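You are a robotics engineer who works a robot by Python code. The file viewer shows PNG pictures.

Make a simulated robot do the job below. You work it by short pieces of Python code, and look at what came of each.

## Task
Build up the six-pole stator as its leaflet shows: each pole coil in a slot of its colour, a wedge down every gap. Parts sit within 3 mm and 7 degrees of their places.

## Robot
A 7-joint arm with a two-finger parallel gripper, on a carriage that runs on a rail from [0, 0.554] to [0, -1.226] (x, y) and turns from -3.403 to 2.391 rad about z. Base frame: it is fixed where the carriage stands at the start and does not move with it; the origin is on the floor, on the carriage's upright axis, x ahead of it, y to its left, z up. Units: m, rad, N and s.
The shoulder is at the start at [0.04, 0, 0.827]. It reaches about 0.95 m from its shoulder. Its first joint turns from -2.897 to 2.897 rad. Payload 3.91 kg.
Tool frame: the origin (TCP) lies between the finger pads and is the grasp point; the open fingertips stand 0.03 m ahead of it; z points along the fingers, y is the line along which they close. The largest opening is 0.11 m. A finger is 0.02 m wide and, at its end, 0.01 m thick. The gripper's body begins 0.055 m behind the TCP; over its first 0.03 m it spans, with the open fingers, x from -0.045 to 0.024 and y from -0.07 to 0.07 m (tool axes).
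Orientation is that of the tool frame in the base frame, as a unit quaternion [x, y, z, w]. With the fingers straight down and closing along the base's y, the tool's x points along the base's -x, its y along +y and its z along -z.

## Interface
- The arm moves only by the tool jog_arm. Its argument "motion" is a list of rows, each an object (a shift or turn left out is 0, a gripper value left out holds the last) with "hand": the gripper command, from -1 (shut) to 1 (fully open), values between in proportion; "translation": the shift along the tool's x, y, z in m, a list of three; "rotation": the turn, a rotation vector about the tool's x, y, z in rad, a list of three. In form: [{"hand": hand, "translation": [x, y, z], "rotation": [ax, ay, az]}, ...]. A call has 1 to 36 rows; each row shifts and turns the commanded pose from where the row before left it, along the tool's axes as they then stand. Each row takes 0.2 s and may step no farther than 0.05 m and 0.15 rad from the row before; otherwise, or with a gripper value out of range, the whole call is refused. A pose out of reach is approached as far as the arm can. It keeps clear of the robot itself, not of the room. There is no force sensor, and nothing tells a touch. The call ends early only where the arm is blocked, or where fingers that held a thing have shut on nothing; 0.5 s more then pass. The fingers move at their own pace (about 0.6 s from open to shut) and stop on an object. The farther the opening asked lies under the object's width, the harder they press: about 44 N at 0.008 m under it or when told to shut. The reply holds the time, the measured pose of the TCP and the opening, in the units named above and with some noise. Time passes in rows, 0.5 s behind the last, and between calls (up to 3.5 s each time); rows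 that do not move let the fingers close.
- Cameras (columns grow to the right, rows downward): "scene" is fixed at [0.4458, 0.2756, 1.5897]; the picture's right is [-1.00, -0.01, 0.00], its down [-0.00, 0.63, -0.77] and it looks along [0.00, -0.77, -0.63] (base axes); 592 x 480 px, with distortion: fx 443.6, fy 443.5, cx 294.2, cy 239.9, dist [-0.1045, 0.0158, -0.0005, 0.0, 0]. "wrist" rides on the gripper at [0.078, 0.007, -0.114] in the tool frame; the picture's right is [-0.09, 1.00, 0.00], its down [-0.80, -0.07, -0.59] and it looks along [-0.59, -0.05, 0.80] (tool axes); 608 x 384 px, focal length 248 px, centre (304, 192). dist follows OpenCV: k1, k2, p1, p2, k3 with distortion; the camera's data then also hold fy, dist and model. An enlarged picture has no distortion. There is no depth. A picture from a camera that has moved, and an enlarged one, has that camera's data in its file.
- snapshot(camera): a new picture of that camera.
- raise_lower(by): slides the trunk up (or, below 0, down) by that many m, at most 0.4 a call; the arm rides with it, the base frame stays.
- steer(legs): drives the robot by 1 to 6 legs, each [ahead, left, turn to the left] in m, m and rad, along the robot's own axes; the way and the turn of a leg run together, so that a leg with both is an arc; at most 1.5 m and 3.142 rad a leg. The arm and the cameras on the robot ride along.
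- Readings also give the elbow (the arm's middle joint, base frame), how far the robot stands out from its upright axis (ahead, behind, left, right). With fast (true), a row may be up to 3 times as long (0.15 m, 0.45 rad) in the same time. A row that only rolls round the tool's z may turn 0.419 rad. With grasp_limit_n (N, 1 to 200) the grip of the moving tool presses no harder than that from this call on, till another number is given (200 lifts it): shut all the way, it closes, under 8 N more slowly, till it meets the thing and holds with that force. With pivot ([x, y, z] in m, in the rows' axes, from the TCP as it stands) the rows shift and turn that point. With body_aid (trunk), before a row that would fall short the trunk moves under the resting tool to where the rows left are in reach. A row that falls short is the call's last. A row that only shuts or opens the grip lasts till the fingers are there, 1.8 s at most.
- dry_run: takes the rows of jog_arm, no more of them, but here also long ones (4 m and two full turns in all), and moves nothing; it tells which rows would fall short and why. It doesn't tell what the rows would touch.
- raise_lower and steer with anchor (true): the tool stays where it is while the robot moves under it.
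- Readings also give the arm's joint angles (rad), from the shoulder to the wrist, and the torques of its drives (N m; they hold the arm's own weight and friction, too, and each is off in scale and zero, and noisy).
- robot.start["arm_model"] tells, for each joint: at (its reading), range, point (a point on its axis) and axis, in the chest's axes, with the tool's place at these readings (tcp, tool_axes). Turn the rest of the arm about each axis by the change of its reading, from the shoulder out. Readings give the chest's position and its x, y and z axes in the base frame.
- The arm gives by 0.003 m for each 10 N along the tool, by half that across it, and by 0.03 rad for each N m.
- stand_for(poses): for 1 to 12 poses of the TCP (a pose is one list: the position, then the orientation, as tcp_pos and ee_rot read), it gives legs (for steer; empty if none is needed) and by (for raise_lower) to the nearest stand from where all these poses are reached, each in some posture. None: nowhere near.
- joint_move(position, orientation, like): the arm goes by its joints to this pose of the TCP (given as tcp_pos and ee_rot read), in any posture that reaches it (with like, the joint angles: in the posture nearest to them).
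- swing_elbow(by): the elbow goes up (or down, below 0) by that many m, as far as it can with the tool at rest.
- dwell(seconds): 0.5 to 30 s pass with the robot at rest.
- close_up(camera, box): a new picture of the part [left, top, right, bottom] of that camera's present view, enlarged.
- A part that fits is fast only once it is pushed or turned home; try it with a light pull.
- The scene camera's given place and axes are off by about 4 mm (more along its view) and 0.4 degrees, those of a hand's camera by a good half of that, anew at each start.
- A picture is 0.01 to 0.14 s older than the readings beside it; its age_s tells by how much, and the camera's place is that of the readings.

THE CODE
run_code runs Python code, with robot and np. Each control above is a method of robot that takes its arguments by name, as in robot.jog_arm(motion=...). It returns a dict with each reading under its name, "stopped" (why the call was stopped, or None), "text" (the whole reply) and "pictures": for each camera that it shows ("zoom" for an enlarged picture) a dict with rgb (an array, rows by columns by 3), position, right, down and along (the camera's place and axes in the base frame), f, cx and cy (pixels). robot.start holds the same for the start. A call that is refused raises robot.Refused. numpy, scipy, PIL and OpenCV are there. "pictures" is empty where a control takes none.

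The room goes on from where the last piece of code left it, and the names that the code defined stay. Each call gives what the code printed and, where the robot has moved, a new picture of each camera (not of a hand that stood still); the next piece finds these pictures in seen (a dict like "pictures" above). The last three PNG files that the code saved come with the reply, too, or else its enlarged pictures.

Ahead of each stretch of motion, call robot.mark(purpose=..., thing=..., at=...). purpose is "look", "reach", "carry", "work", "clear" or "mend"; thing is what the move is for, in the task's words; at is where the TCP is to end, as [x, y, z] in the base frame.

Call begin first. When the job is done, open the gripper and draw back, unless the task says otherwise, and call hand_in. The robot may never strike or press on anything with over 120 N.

Request:
begin()

```text
The code runs in /workdir/runs/start0.
clock: 0.0
tcp_pos: [0.0745, -0.3812, 1.1681]
ee_rot: [0.0, 1.0, -0.001, 0.001]
opening: 0.1104
joint angles: [1.304, 0.068, -0.195, 1.121, 0.014, 1.955, -1.494]
joint torques: [0.61, -10.34, -0.6, -6.78, 0.02, -0.2, 0.14]
elbow: [0.0468, -0.0613, 1.2047]
trunk travel left (down, up): [-0.272, 0.318]
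robot x, y, heading: [-0.0004, -0.0006, 0.0]
stands out: [0.209, 0.209, 0.764, 1.436]
chest position: [0.0001, 0.0002, 0.8272]
chest axes: [[1.0, 0.0, 0.0], [0.0, 1.0, 0.0], [0.0, 0.0, 1.0]]
at 0 s; pictures: scene, wrist
```

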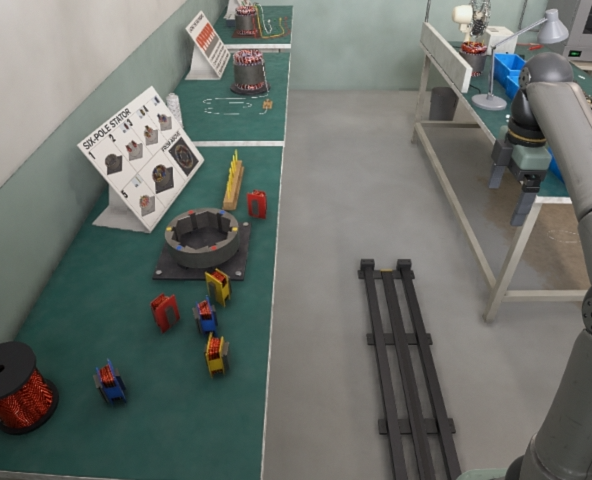

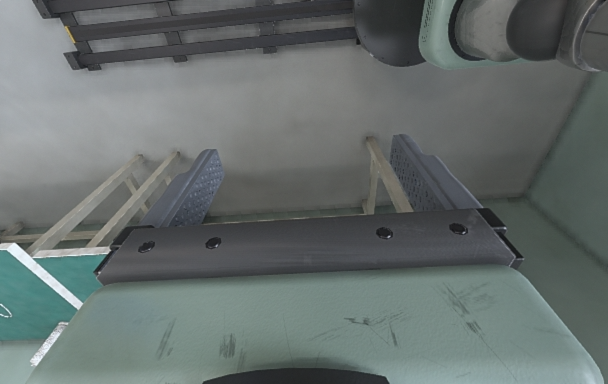

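```python
from PIL import Image
print(robot.start.keys())
print(robot.start['arm_model'])
def save(p,name): Image.fromarray(p['rgb']).save(name)
r=robot.close_up(camera='scene',box=[70,80,215,235]); print(r['text']); save(r['pictures']['zoom'],'a.png')
r=robot.close_up(camera='scene',box=[140,140,290,290]); save(r['pictures']['zoom'],'b.png')
r=robot.close_up(camera='scene',box=[80,255,250,415]); save(r['pictures']['zoom'],'c.png')
print({k:v for k,v in r['pictures']['zoom'].items() if k!='rgb'})
```

```text
dict_keys(['stopped', 'text', 'clock', 'tcp_pos', 'ee_rot', 'opening', 'joint angles', 'joint torques', 'elbow', 'trunk travel left (down, up)', 'robot x, y, heading', 'stands out', 'chest position', 'chest axes', 'pictures', 'arm_model'])
{'at': [1.30376, 0.06824, -0.19618, 1.12068, 0.01431, 1.95407, -1.494], 'range': [[-2.86234, 2.86234], [-1.46608, 2.05949], [-2.56563, 2.56563], [0.03491, 2.56563], [-2.86234, 2.86234], [-2.00713, 2.00713], [-3.00197, 3.00197]], 'point': [[0.04, 0.0, -0.16], [0.04, 0.0, 0.0], [0.0421, -0.0075, 0.1137], [0.0495, -0.0626, 0.3766], [0.0571, -0.155, 0.4547], [0.0745, -0.3814, 0.5462], [0.0745, -0.3814, 0.4762]], 'axis': [[0.0, 0.0, -1.0], [0.9646, 0.2639, 0.0], [0.018, -0.0658, 0.9977], [0.9974, 0.0713, -0.0133], [0.0711, -0.9248, 0.3738], [0.9971, 0.0766, 0.0], [0.0, 0.0001, -1.0]], 'slides': [False, False, False, False, False, False, False], 'tcp': [0.0745, -0.3814, 0.3412], 'tool_axes': [[-1.0, 0.0, 0.0], [0.0, 1.0, 0.0001], [0.0, 0.0001, -1.0]]}
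2.99 times; it has an f, cx and cy of its own
{'position': array([0.4458, 0.2756, 1.5897]), 'right': array([-1.    , -0.0052,  0.    ]), 'down': array([-0.0033,  0.6333, -0.7739]), 'along': array([ 0.004 , -0.7739, -0.6333]), 'f': 1276.3, 'cx': 681.2, 'cy': -43.7, 'age_s': 0.029}
at 0 s; pictures: a.png, b.png, c.png
```

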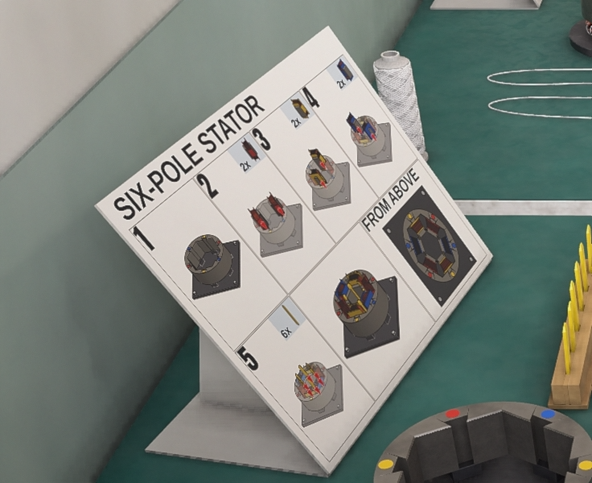

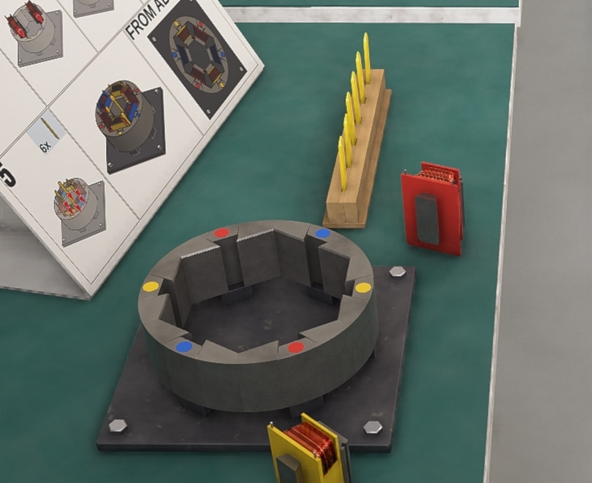

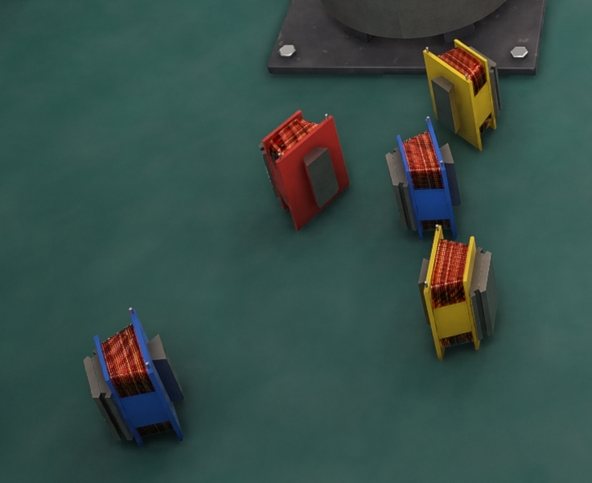

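```python
def zoom(box,name,cam='scene',scale=2):
    r=robot.close_up(camera=cam,box=box); p=r['pictures']['zoom']
    im=Image.fromarray(p['rgb']); 
    if scale!=1: im=im.resize((int(im.width*scale),int(im.height*scale)),Image.LANCZOS)
    im.save(name); return p
z1=zoom([95,100,175,180],'a.png')
z2=zoom([120,150,200,225],'b.png')
z3=zoom([150,120,215,180],'c.png')
```

```text
at 0 s; pictures: a.png, b.png, c.png
```

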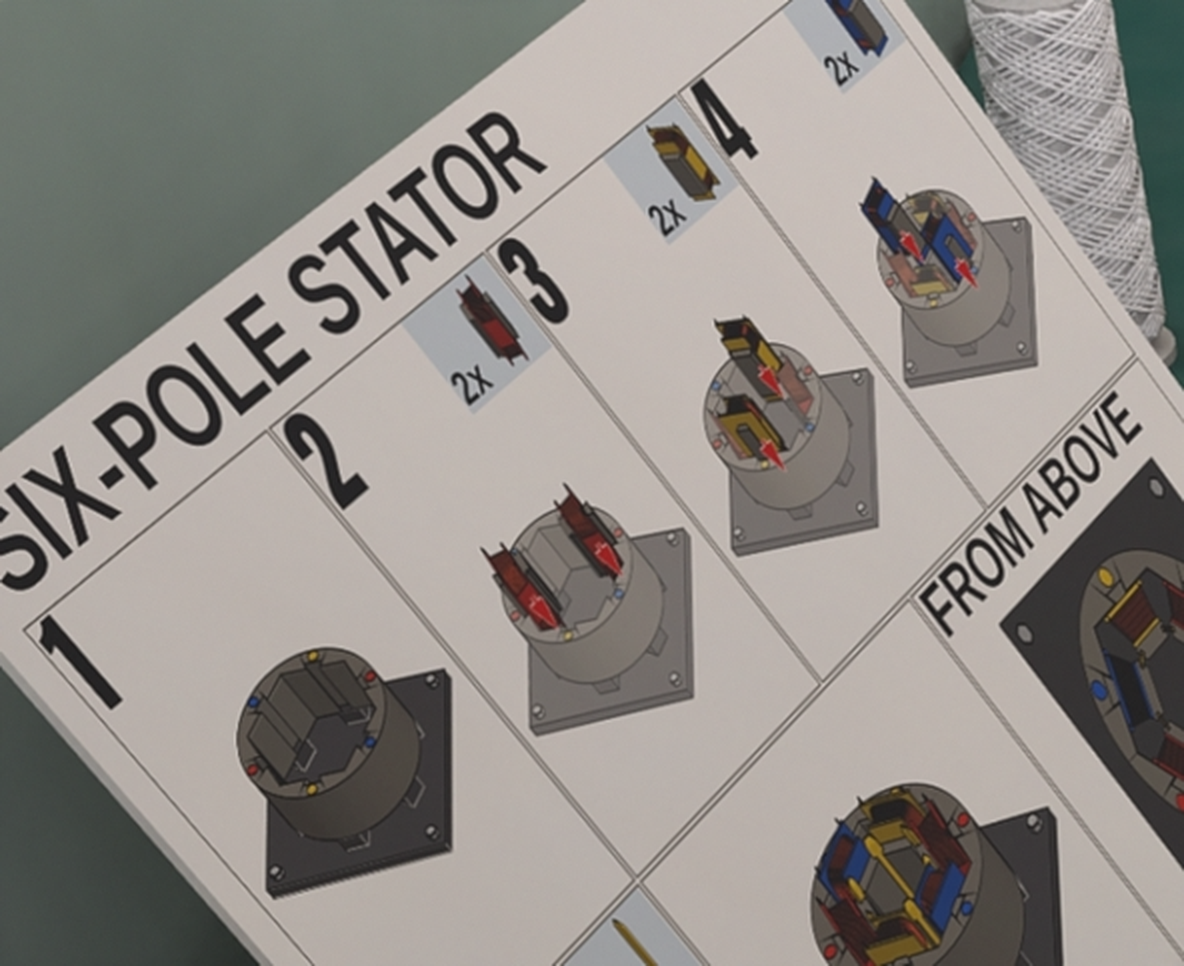

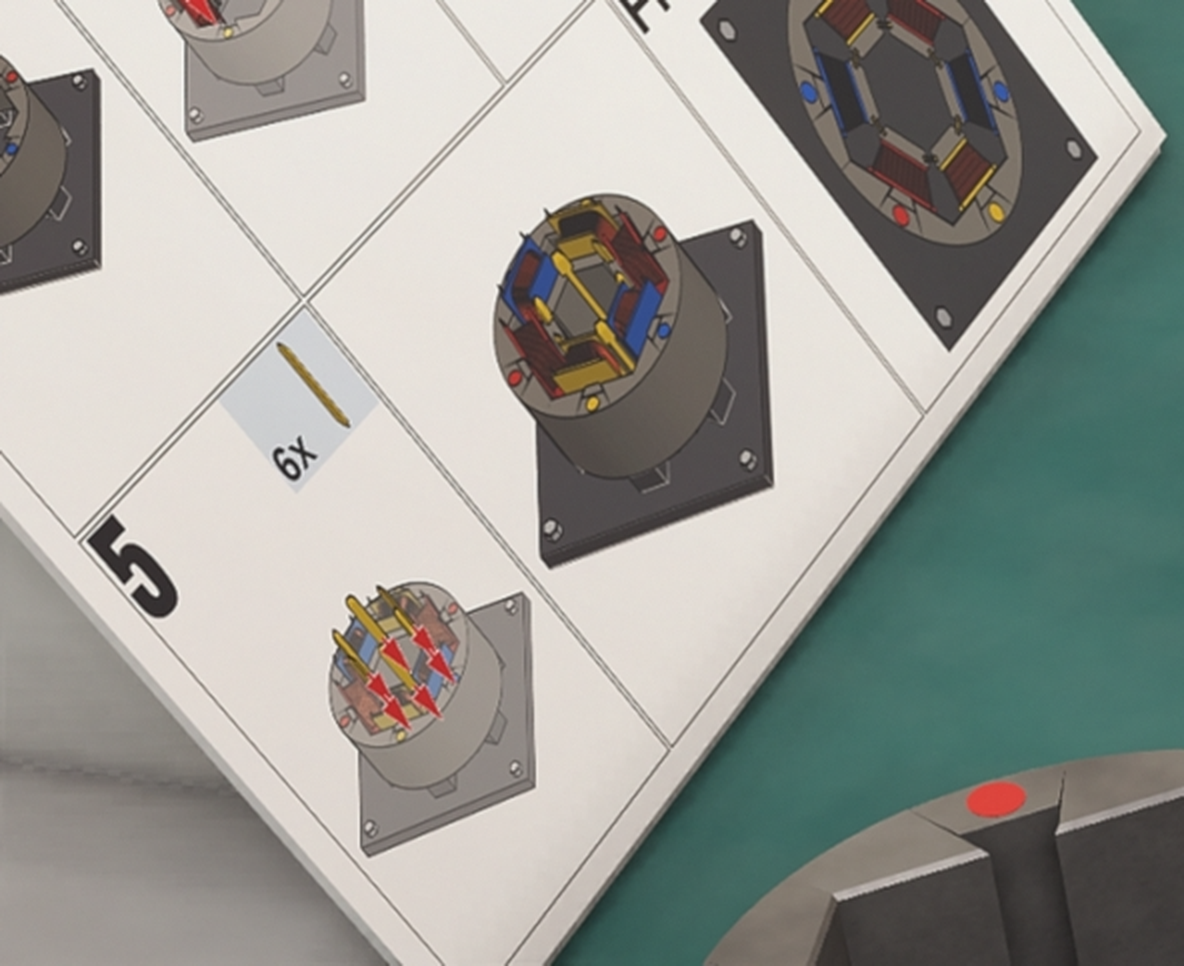

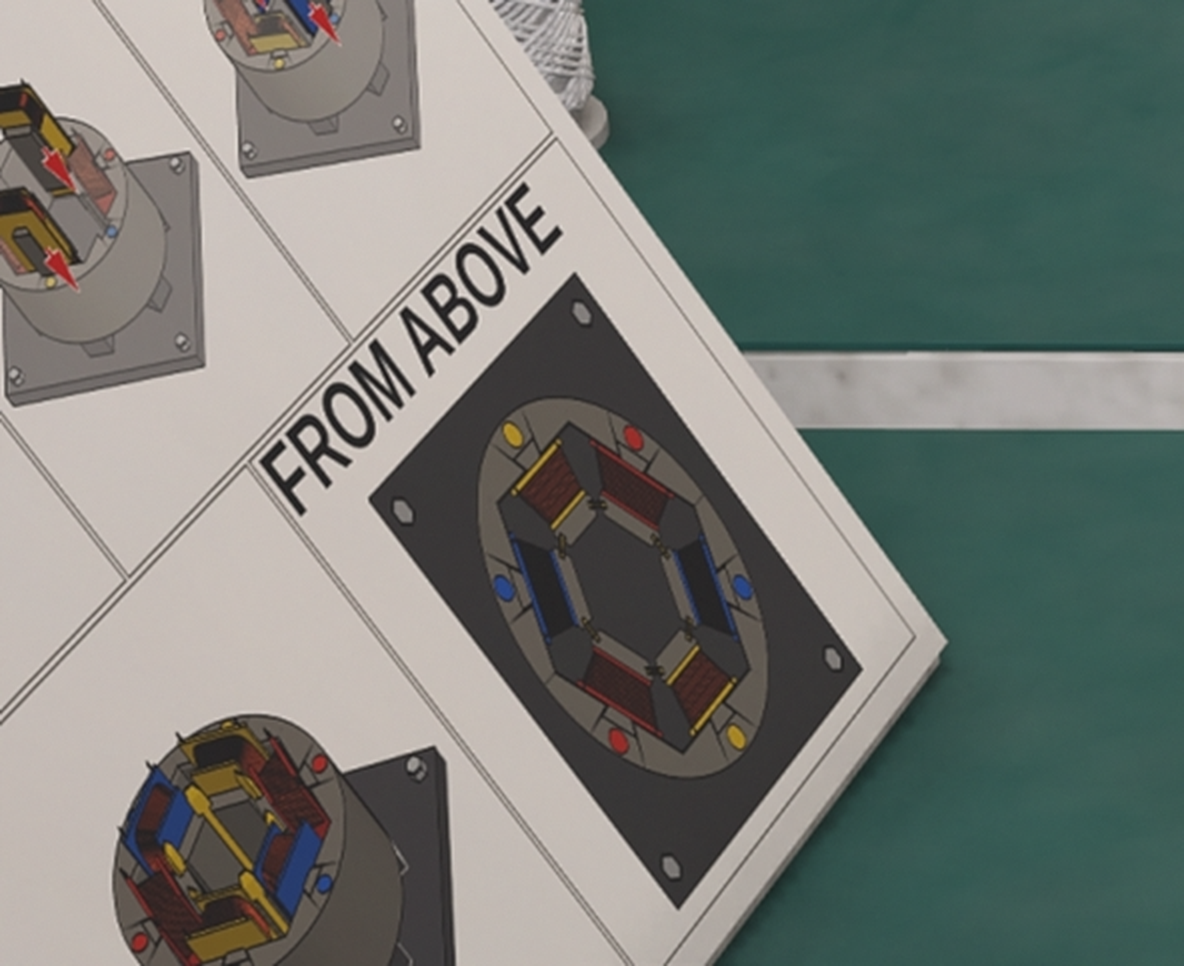

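```python
zr=zoom([155,195,255,285],'a.png')
zw=zoom([205,145,285,225],'b.png')
zc=zoom([145,262,245,345],'c.png')
```

```text
at 0 s; pictures: a.png, b.png, c.png
```

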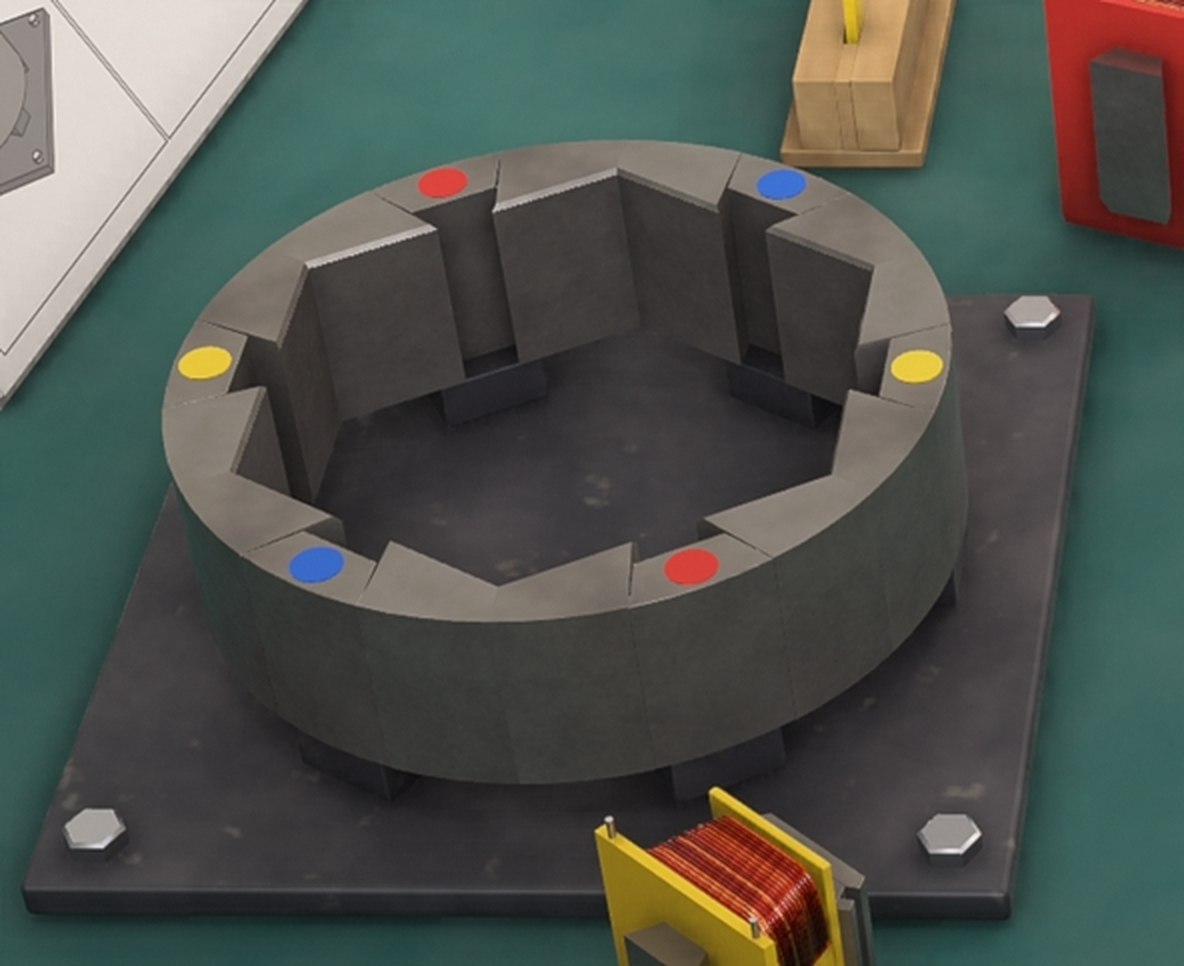

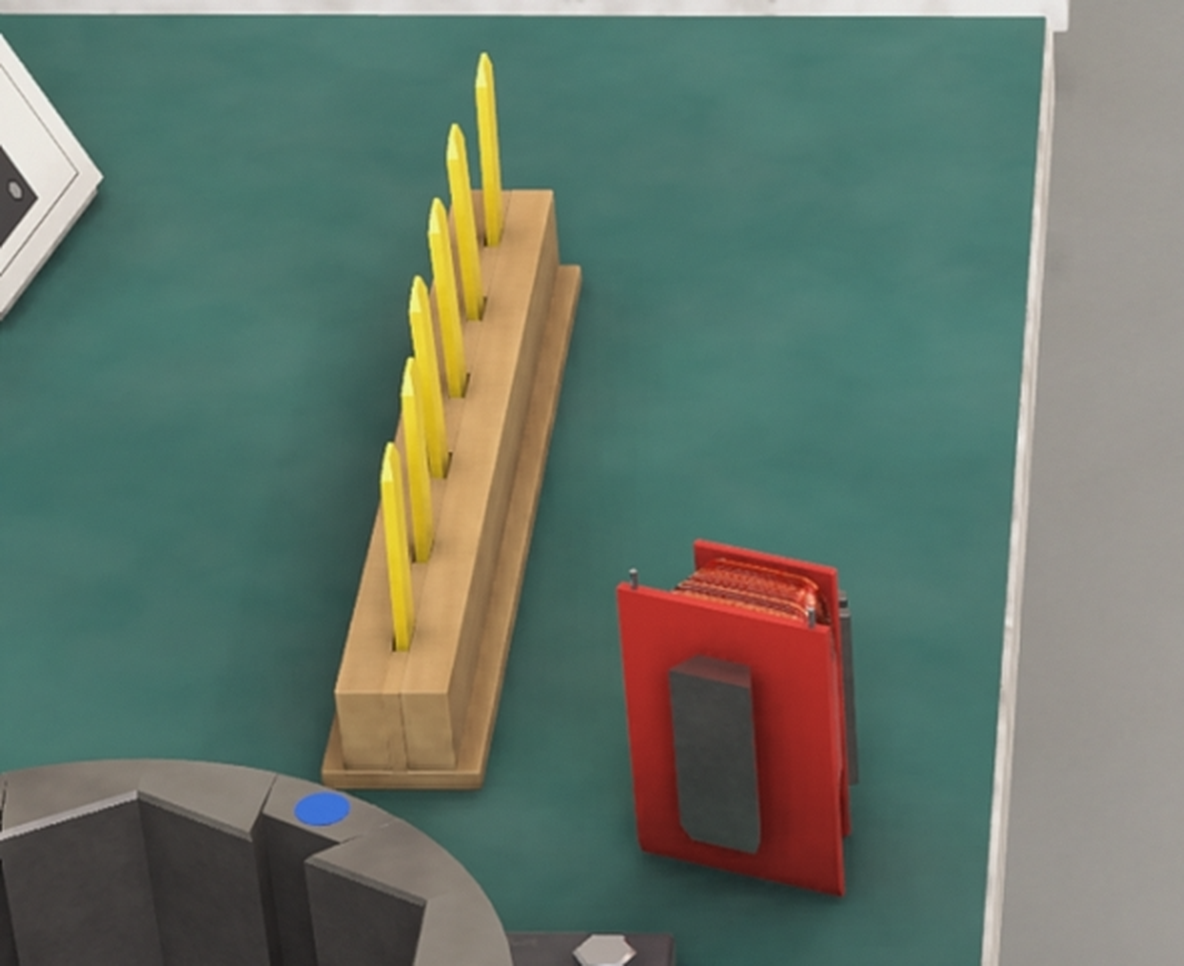

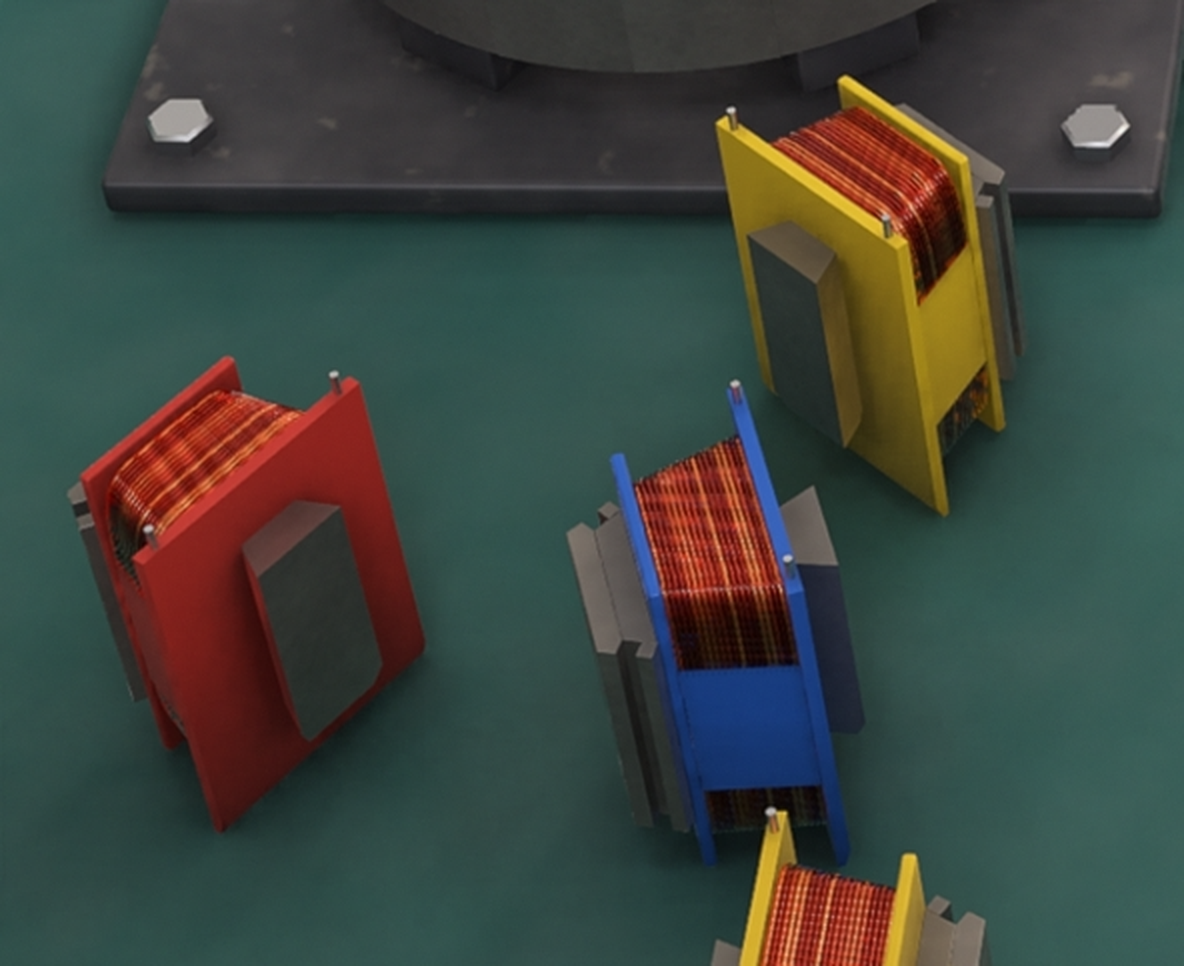

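```python
zy2=zoom([180,315,260,385],'a.png')
zb2=zoom([75,345,155,415],'b.png')
for p in (zr,zw,zc,zy2,zb2): print(p['f'],p['cx'],p['cy'],p['rgb'].shape)
s=robot.start['pictures']
print({k:v for k,v in s['scene'].items() if k!='rgb'})
print({k:v for k,v in s['wrist'].items() if k!='rgb'})
zt=zoom([200,330,400,480],'c.png')
```

```text
2352.4 773.1 240.5 (483, 592, 3)
2647.0 591.6 571.4 (483, 592, 3)
2518.2 867.1 -125.7 (483, 592, 3)
2952.6 797.6 -502.1 (483, 592, 3)
2809.3 1469.5 -677.4 (483, 592, 3)
{'position': array([0.4458, 0.2756, 1.5897]), 'right': array([-1.    , -0.0052,  0.    ]), 'down': array([-0.0033,  0.6333, -0.7739]), 'along': array([ 0.004 , -0.7739, -0.6333]), 'f': 443.6, 'cx': 294.2, 'cy': 239.9, 'fy': 443.5, 'dist': array([-0.1045,  0.0158, -0.0005,  0.    ,  0.    ]), 'model': 'radial', 'age_s': 0.029}
{'position': array([-0.0027, -0.3751,  1.2824]), 'right': array([ 8.790e-02,  9.961e-01, -3.000e-04]), 'down': array([ 0.801 , -0.0704,  0.5946]), 'along': array([ 0.5923, -0.0525, -0.804 ]), 'f': 248.0, 'cx': 304.0, 'cy': 192.0, 'age_s': 0.034}
at 0 s; pictures: a.png, b.png, c.png
```

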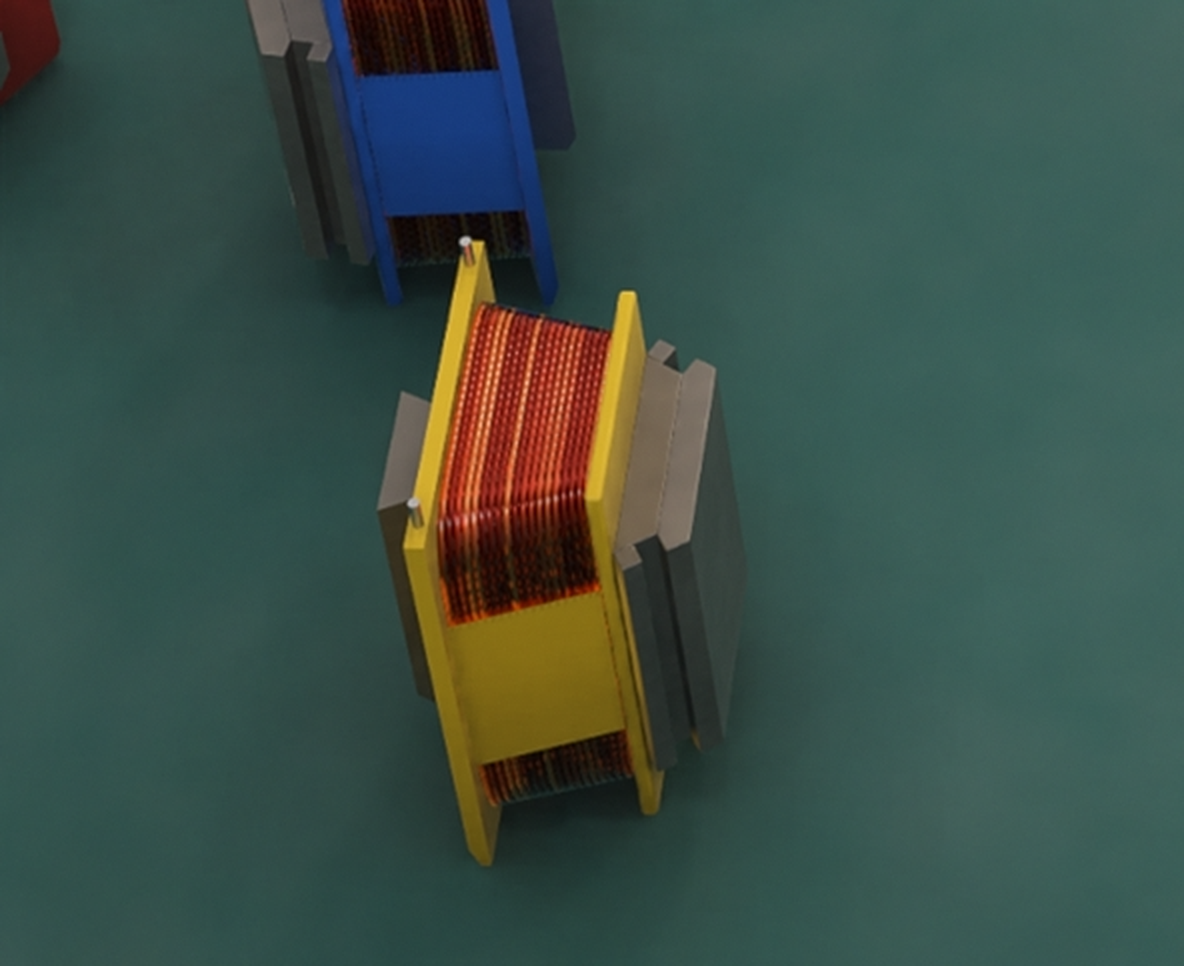

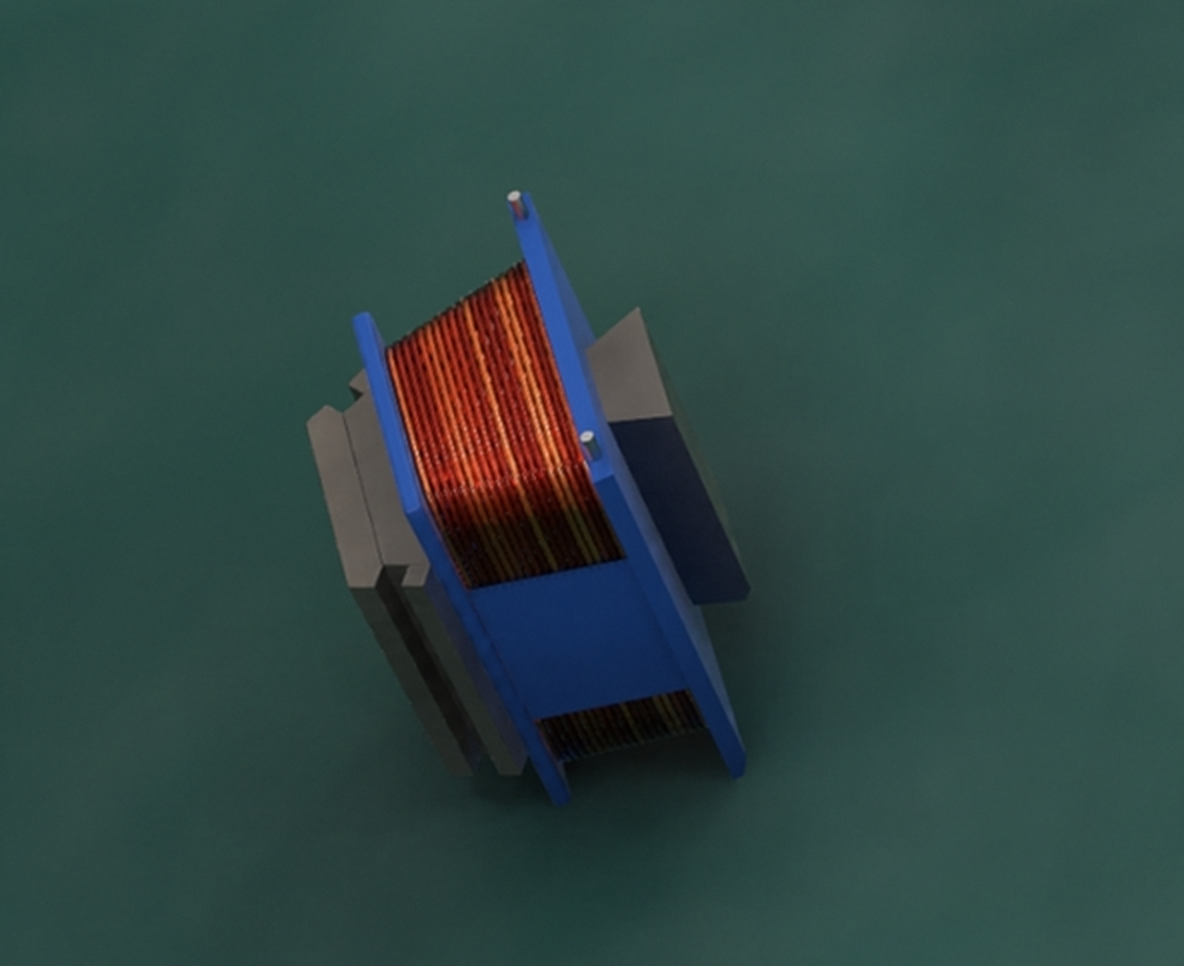

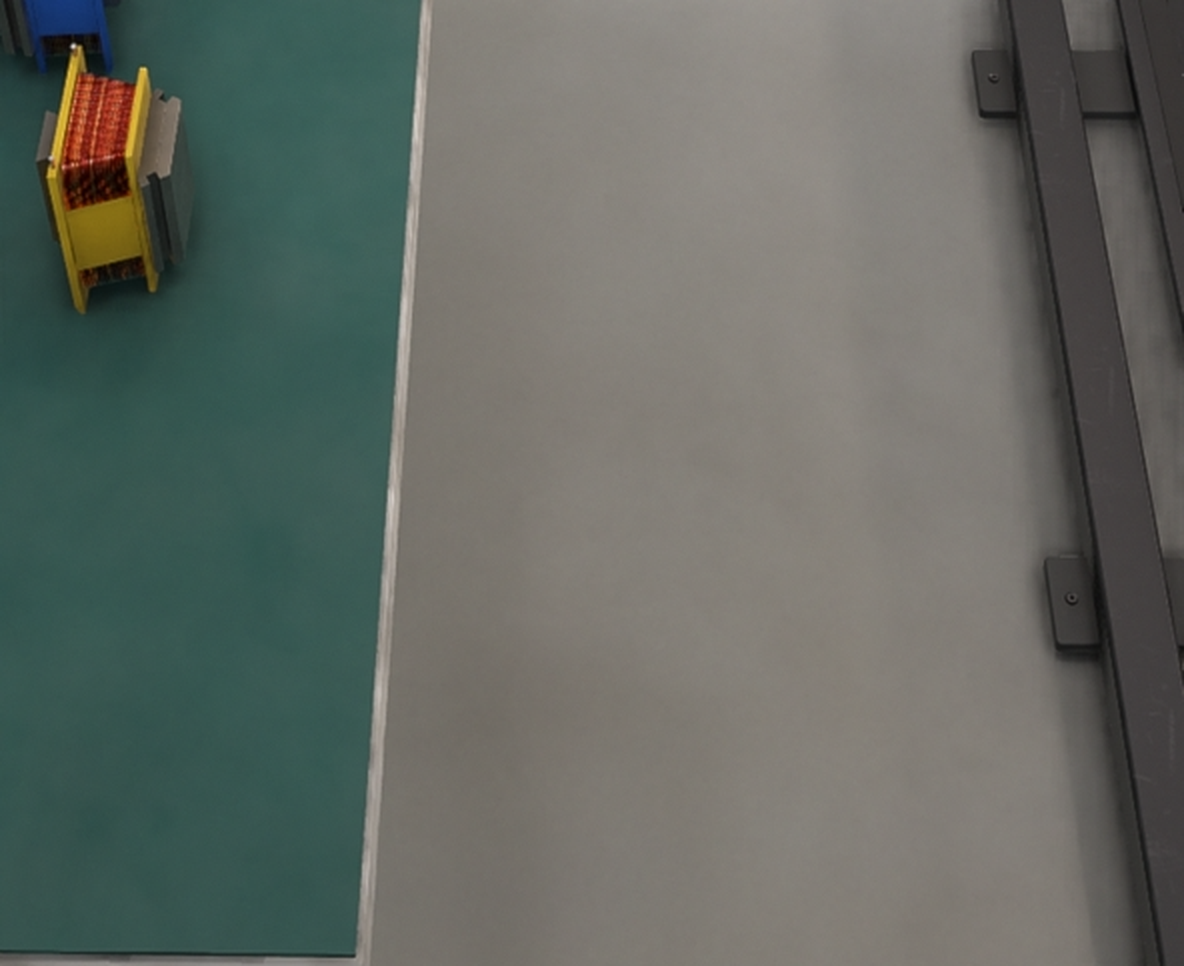

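```python
pa=zoom([0,225,130,345],'a.png','wrist')
pb=zoom([190,80,310,165],'b.png')
for p in (pa,pb): print(p['f'],p['cx'],p['cy'],p['rgb'].shape)
```

```text
793.6 972.8 -105.6 (384, 608, 3)
2147.5 514.3 817.6 (483, 592, 3)
at 0 s; pictures: a.png, b.png
```

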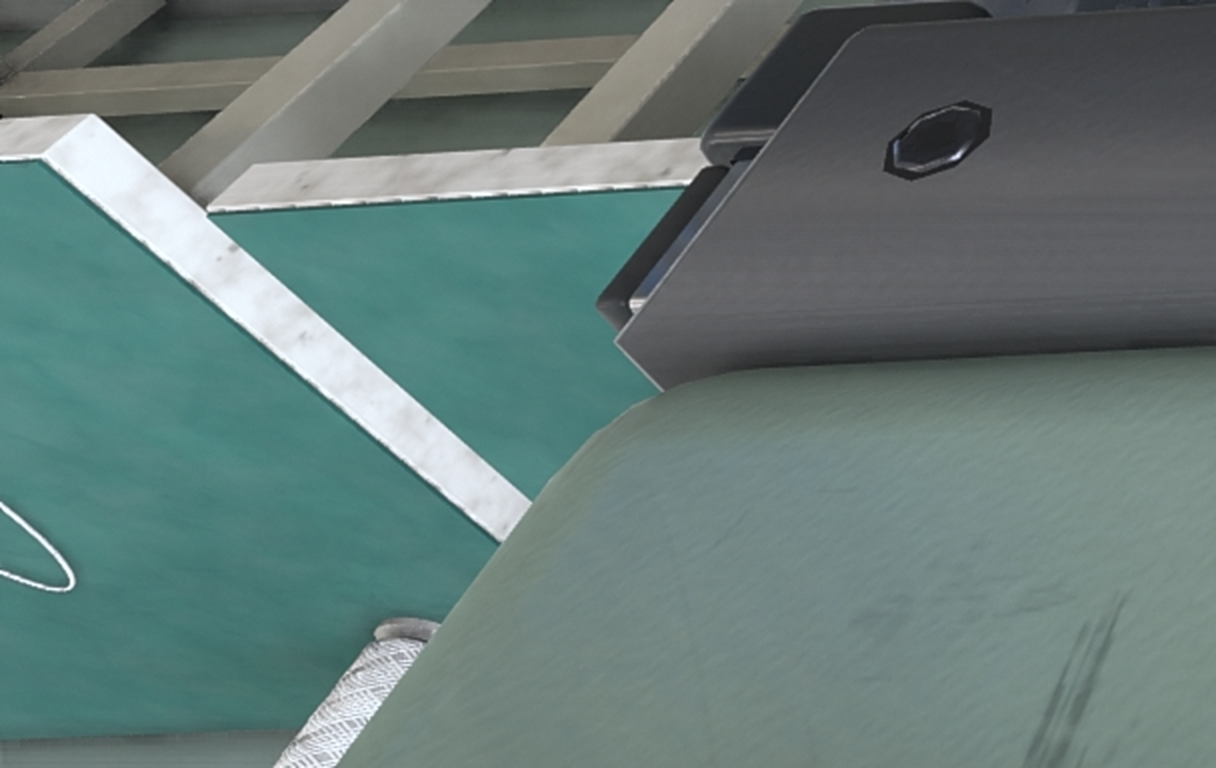

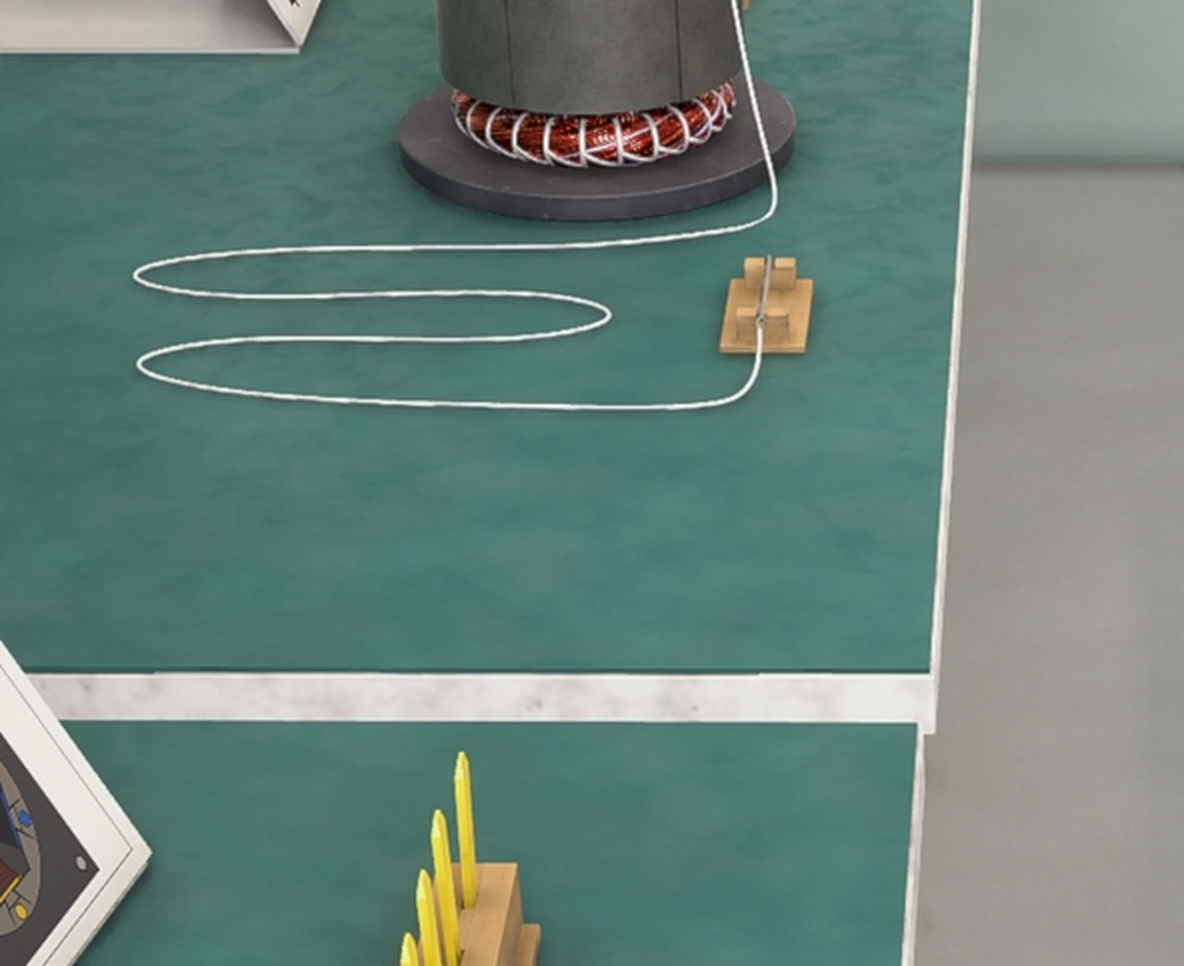

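```python
from scipy.spatial.transform import Rotation as Rot
import cv2
np.set_printoptions(precision=4,suppress=True,linewidth=150)
def ray(p,u,v,s=2):
    # u,v in s-times scaled picture
    u=(u+0.5)/s-0.5; v=(v+0.5)/s-0.5
    d=p['along']+p['right']*(u-p['cx'])/p['f']+p['down']*(v-p['cy'])/p['f']
    return np.array(p['position']),d/np.linalg.norm(d)
def tri(rays):
    A=np.zeros((3,3));b=np.zeros(3)
    for o,d in rays:
        M=np.eye(3)-np.outer(d,d);A+=M;b+=M@o
    x=np.linalg.solve(A,b)
    return x,[round(float(np.linalg.norm(np.cross(x-o,d))),4) for o,d in rays]
def onz(p,u,v,z,s=2):
    o,d=ray(p,u,v,s); return o+d*(z-o[2])/d[2]
def proj(p,X,s=2):
    X=np.atleast_2d(X)-p['position']
    z=X@p['along']; 
    return (np.stack([X@p['right']/z*p['f']+p['cx'],X@p['down']/z*p['f']+p['cy']],-1)+0.5)*s-0.5
print(tri([ray(pa,209,214),ray(pb,917,723)]))
print(tri([ray(pa,43,161),ray(pb,929,668)]))
print(tri([ray(pa,66,590),ray(pb,139,365)]))
```

```text
(array([ 0.4954, -1.19  ,  0.8317]), [0.0013, 0.0013])
(array([ 0.4942, -1.3065,  0.795 ]), [0.0022, 0.0022])
(array([ 0.8615, -1.6039,  0.7962]), [0.0018, 0.0018])
at 0 s; pictures: none, as the robot has not moved
```

```python
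ZT=0.831
# plate bottom corners
print('plate',onz(zr,28,913,ZT),onz(zr,1010,918,ZT))
def height(p,bot,top,zb):
    P=onz(p,*bot,zb); o,d=ray(p,*top)
    t=((P-o)[:2]@d[:2])/(d[:2]@d[:2]); return P,o+t*d
print('plate th',height(zr,(1010,918),(1012,893),ZT))
print('red1',height(zc,(222,832),(143,565),ZT),height(zc,(426,650),(359,385),ZT))
print('red2',height(zw,(840,895),(829,628),ZT),height(zw,(640,850),(618,588),ZT))
print('y1',height(zc,(945,516),(897,252),ZT))
print('y2',height(zy2,(490,866),(424,548),ZT))
for z in (0.89,0.9,0.91):
    D=np.array([onz(zr,*q,z) for q in [(442,182),(781,184),(917,366),(691,566),(316,564),(204,362)]])
    print(z,D.mean(0),np.linalg.norm(D-D.mean(0),axis=1),np.degrees(np.arctan2(*(D-D.mean(0))[:,1::-1].T)))
print('rack',onz(zw,323,785,ZT),onz(zw,482,789,ZT),onz(zw,581,275,ZT))
```

```text
plate [ 0.7975 -0.4937  0.831 ] [ 0.5725 -0.4933  0.831 ]
plate th (array([ 0.5725, -0.4933,  0.831 ]), array([ 0.5715, -0.4934,  0.8388]))
red1 (array([ 0.7339, -0.328 ,  0.831 ]), array([ 0.7338, -0.328 ,  0.9059])) (array([ 0.7046, -0.3725,  0.831 ]), array([ 0.7048, -0.3725,  0.9056]))
red2 (array([ 0.5336, -0.7452,  0.831 ]), array([ 0.533 , -0.7453,  0.9077])) (array([ 0.5831, -0.7633,  0.831 ]), array([ 0.5834, -0.7632,  0.9067]))
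y1 (array([ 0.6077, -0.4079,  0.831 ]), array([ 0.6094, -0.4075,  0.9059]))
y2 (array([ 0.6101, -0.2188,  0.831 ]), array([ 0.6101, -0.2188,  0.9076]))
0.89 [ 0.6894 -0.6231  0.89  ] [0.0866 0.0867 0.0865 0.0866 0.0868 0.0865] [ -60.4187 -120.2463  179.8193  119.5484   59.8336   -0.2689]
0.9 [ 0.6859 -0.6102  0.9   ] [0.0854 0.0855 0.0853 0.0853 0.0856 0.0852] [ -60.4187 -120.2463  179.8193  119.5484   59.8336   -0.2689]
0.91 [ 0.6824 -0.5974  0.91  ] [0.0841 0.0842 0.084  0.0841 0.0843 0.084 ] [ -60.4187 -120.2463  179.8193  119.5484   59.8336   -0.2689]
rack [ 0.6637 -0.79    0.831 ] [ 0.6242 -0.7885  0.831 ] [ 0.6232 -1.0387  0.831 ]
at 0 s; pictures: none, as the robot has not moved
```

```python
H=0.0755
pins={'r1':(zc,(150,530),(334,376)),'r2':(zw,(633,572),(811,610)),'y1':(zc,(731,111),(885,219)),'y2':(zy2,(465,242),(414,504)),'b1':(zc,(735,385),(787,559)),'b2':(zb2,(514,197),(587,438))}
for k,(p,a,b) in pins.items():
    A=onz(p,*a,ZT+H+0.004);B=onz(p,*b,ZT+H+0.004)
    print(k,(A+B)/2,np.linalg.norm(A-B),np.degrees(np.arctan2(*(A-B)[1::-1])))
def local(p,pts,z,k):
    _,a,b=pins[k];A=onz(p,*a,ZT+H+0.004);B=onz(p,*b,ZT+H+0.004)
    t=(A-B)/np.linalg.norm(A-B); n=np.cross(t,[0,0,1]); c=(A+B)/2
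    return np.array([[(onz(p,*q,z)-c)@n,(onz(p,*q,z)-c)@t] for q in pts])*1000
print(local(zy2,[(404,548),(424,548),(485,241),(586,499),(603,501),(620,292),(636,292)],ZT+H,'y2'))
print(local(zy2,[(402,392),(378,511),(429,403),(716,367),(691,542),(697,360),(667,548),(682,374),(658,535),(665,364),(634,545),(676,348),(641,560),(659,340),(622,568)],ZT+H-0.0125,'y2'))
print(local(zb2,[(595,482),(614,475),(531,194),(404,514),(421,509),(353,317),(370,313)],ZT+H,'b2'))
print(local(zb2,[(639,307),(672,415),(586,347),(611,421),(307,424),(349,587),(326,405),(375,586),(343,412),(384,566),(361,396),(407,566),(350,384),(403,585),(423,585)],ZT+H-0.0125,'b2'))
# rack
print(height(zw,(482,789),(483,773),ZT))
print(height(zw,(455,768),(447,693),ZT+0.004))
wb=[(402,648),(422,560),(438,476),(457,395),(474,319),(493,245)]
wt=[(390,443),(408,358),(418,276),(437,198),(455,124),(484,53)]
for a,b in zip(wb,wt): print(height(zw,(a[0]+2,a[1]-10),b,ZT+0.028))
sc=robot.start['pictures']['scene']
```

```text
r1 [ 0.7203 -0.3511  0.9105] 0.045202410768553775 57.01088916587549
r2 [ 0.5584 -0.7564  0.9105] 0.04531446644224249 -20.334975908599258
y1 [ 0.6289 -0.4266  0.9105] 0.045365485093091705 -41.044895657248105
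y2 [ 0.6119 -0.2468  0.9105] 0.04553207219197639 -90.09660741713456
b1 [ 0.6256 -0.3471  0.9105] 0.0451992205812187 -69.29342959327442
b2 [ 0.7828 -0.1835  0.9105] 0.04538708592122633 -59.13470652250918
[[ -1.182  -27.1498]
 [  1.5836 -27.1308]
 [  1.8935  26.1769]
 [ 22.8491 -18.8228]
 [ 25.264  -19.1417]
 [ 22.7475  17.0953]
 [ 25.0524  17.1112]]
[[ -8.9359   8.787 ]
 [ -8.9628 -11.8632]
 [ -4.7285   6.8741]
 [ 35.844   13.5343]
 [ 36.0268 -16.8063]
 [ 32.9348  14.7636]
 [ 32.7741 -17.8395]
 [ 31.0745  12.255 ]
 [ 31.2223 -15.6577]
 [ 28.3841  14.018 ]
 [ 28.0602 -17.3668]
 [ 29.6143  16.889 ]
 [ 29.3791 -19.8788]
 [ 26.9569  18.3075]
 [ 26.8889 -21.2357]]
[[ -0.946  -27.0824]
 [  1.5512 -27.2973]
 [  1.8983  25.449 ]
 [-24.5355 -18.8751]
 [-22.3761 -19.2597]
 [-24.245   17.1279]
 [-22.0508  16.59  ]]
[[ 10.0318   8.6587]
 [  9.8743 -11.7896]
 [  1.9583   5.7371]
 [  2.2344  -8.398 ]
 [-34.782   12.9054]
 [-34.8204 -16.7048]
 [-31.8679  14.7373]
 [-31.7115 -18.3637]
 [-30.0246  12.3371]
 [-30.0167 -15.8074]
 [-27.3112  13.7364]
 [-27.2854 -17.4206]
 [-28.2602  16.5583]
 [-28.3649 -20.1629]
 [-25.9968 -21.5616]]
(array([ 0.6242, -0.7885,  0.831 ]), array([ 0.6236, -0.7886,  0.8357]))
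(array([ 0.6309, -0.7918,  0.835 ]), array([ 0.6309, -0.7918,  0.8573]))
(array([ 0.6438, -0.8132,  0.859 ]), array([ 0.642 , -0.8135,  0.9149]))
(array([ 0.6435, -0.8529,  0.859 ]), array([ 0.6424, -0.8531,  0.9148]))
(array([ 0.644 , -0.8926,  0.859 ]), array([ 0.6445, -0.8925,  0.915 ]))
(array([ 0.6435, -0.9327,  0.859 ]), array([ 0.6443, -0.9325,  0.9148]))
(array([ 0.6433, -0.9719,  0.859 ]), array([ 0.6441, -0.9718,  0.9148]))
(array([ 0.6424, -1.0118,  0.859 ]), array([ 0.6408, -1.0121,  0.9144]))
at 0 s; pictures: none, as the robot has not moved
```

```python
for i in range(5):
    r=robot.snapshot(camera='wrist'); p=r['pictures']['wrist']; print(p['position'],p['along'],p['right'])
print(r.keys(),r['text'])
pg=zoom([470,120,570,235],'a.png')
pf1=zoom([130,130,250,230],'b.png','wrist')
pf2=zoom([370,120,490,220],'c.png','wrist')
def Rpsi(psi,lean=0):
    a=np.radians(psi); y=np.array([np.cos(a),np.sin(a),0]); z=np.array([0,0,-1.]); x=np.cross(y,z)
    return Rot.from_matrix(np.stack([x,y,z],1))*Rot.from_rotvec([0,np.radians(lean),0])
def pose(p,psi,lean=0): return [float(v) for v in p]+[float(v) for v in Rpsi(psi,lean).as_quat()]
print(robot.stand_for(poses=[pose([.73,-.357,.925],147),pose([.73,-.357,1.03],147),pose([.554,-.767,.925],70),pose([.6,-.247,.925],0),pose([.743,-.606,.93],0),pose([.743,-.606,1.03],0),pose([.714,-.656,1.03],-60)])['text'])
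print(robot.stand_for(poses=[pose([.793,-.178,.925],211,12),pose([.793,-.178,1.0],211,12)])['text'])
```

```text
[-0.0027 -0.3751  1.2824] [ 0.5923 -0.0525 -0.804 ] [ 0.0879  0.9961 -0.0003]
[-0.0027 -0.3751  1.2824] [ 0.5923 -0.0525 -0.804 ] [ 0.0879  0.9961 -0.0003]
[-0.0027 -0.3751  1.2824] [ 0.5923 -0.0525 -0.804 ] [ 0.0879  0.9961 -0.0003]
[-0.0027 -0.3751  1.2824] [ 0.5923 -0.0525 -0.804 ] [ 0.0879  0.9961 -0.0003]
[-0.0027 -0.3751  1.2824] [ 0.5923 -0.0525 -0.804 ] [ 0.0879  0.9961 -0.0003]
dict_keys(['stopped', 'text', 'taken', 'pictures']) taken
legs: None
by: None
legs: None
by: None
at 0 s; pictures: scene, wrist, a.png, b.png, c.png
```

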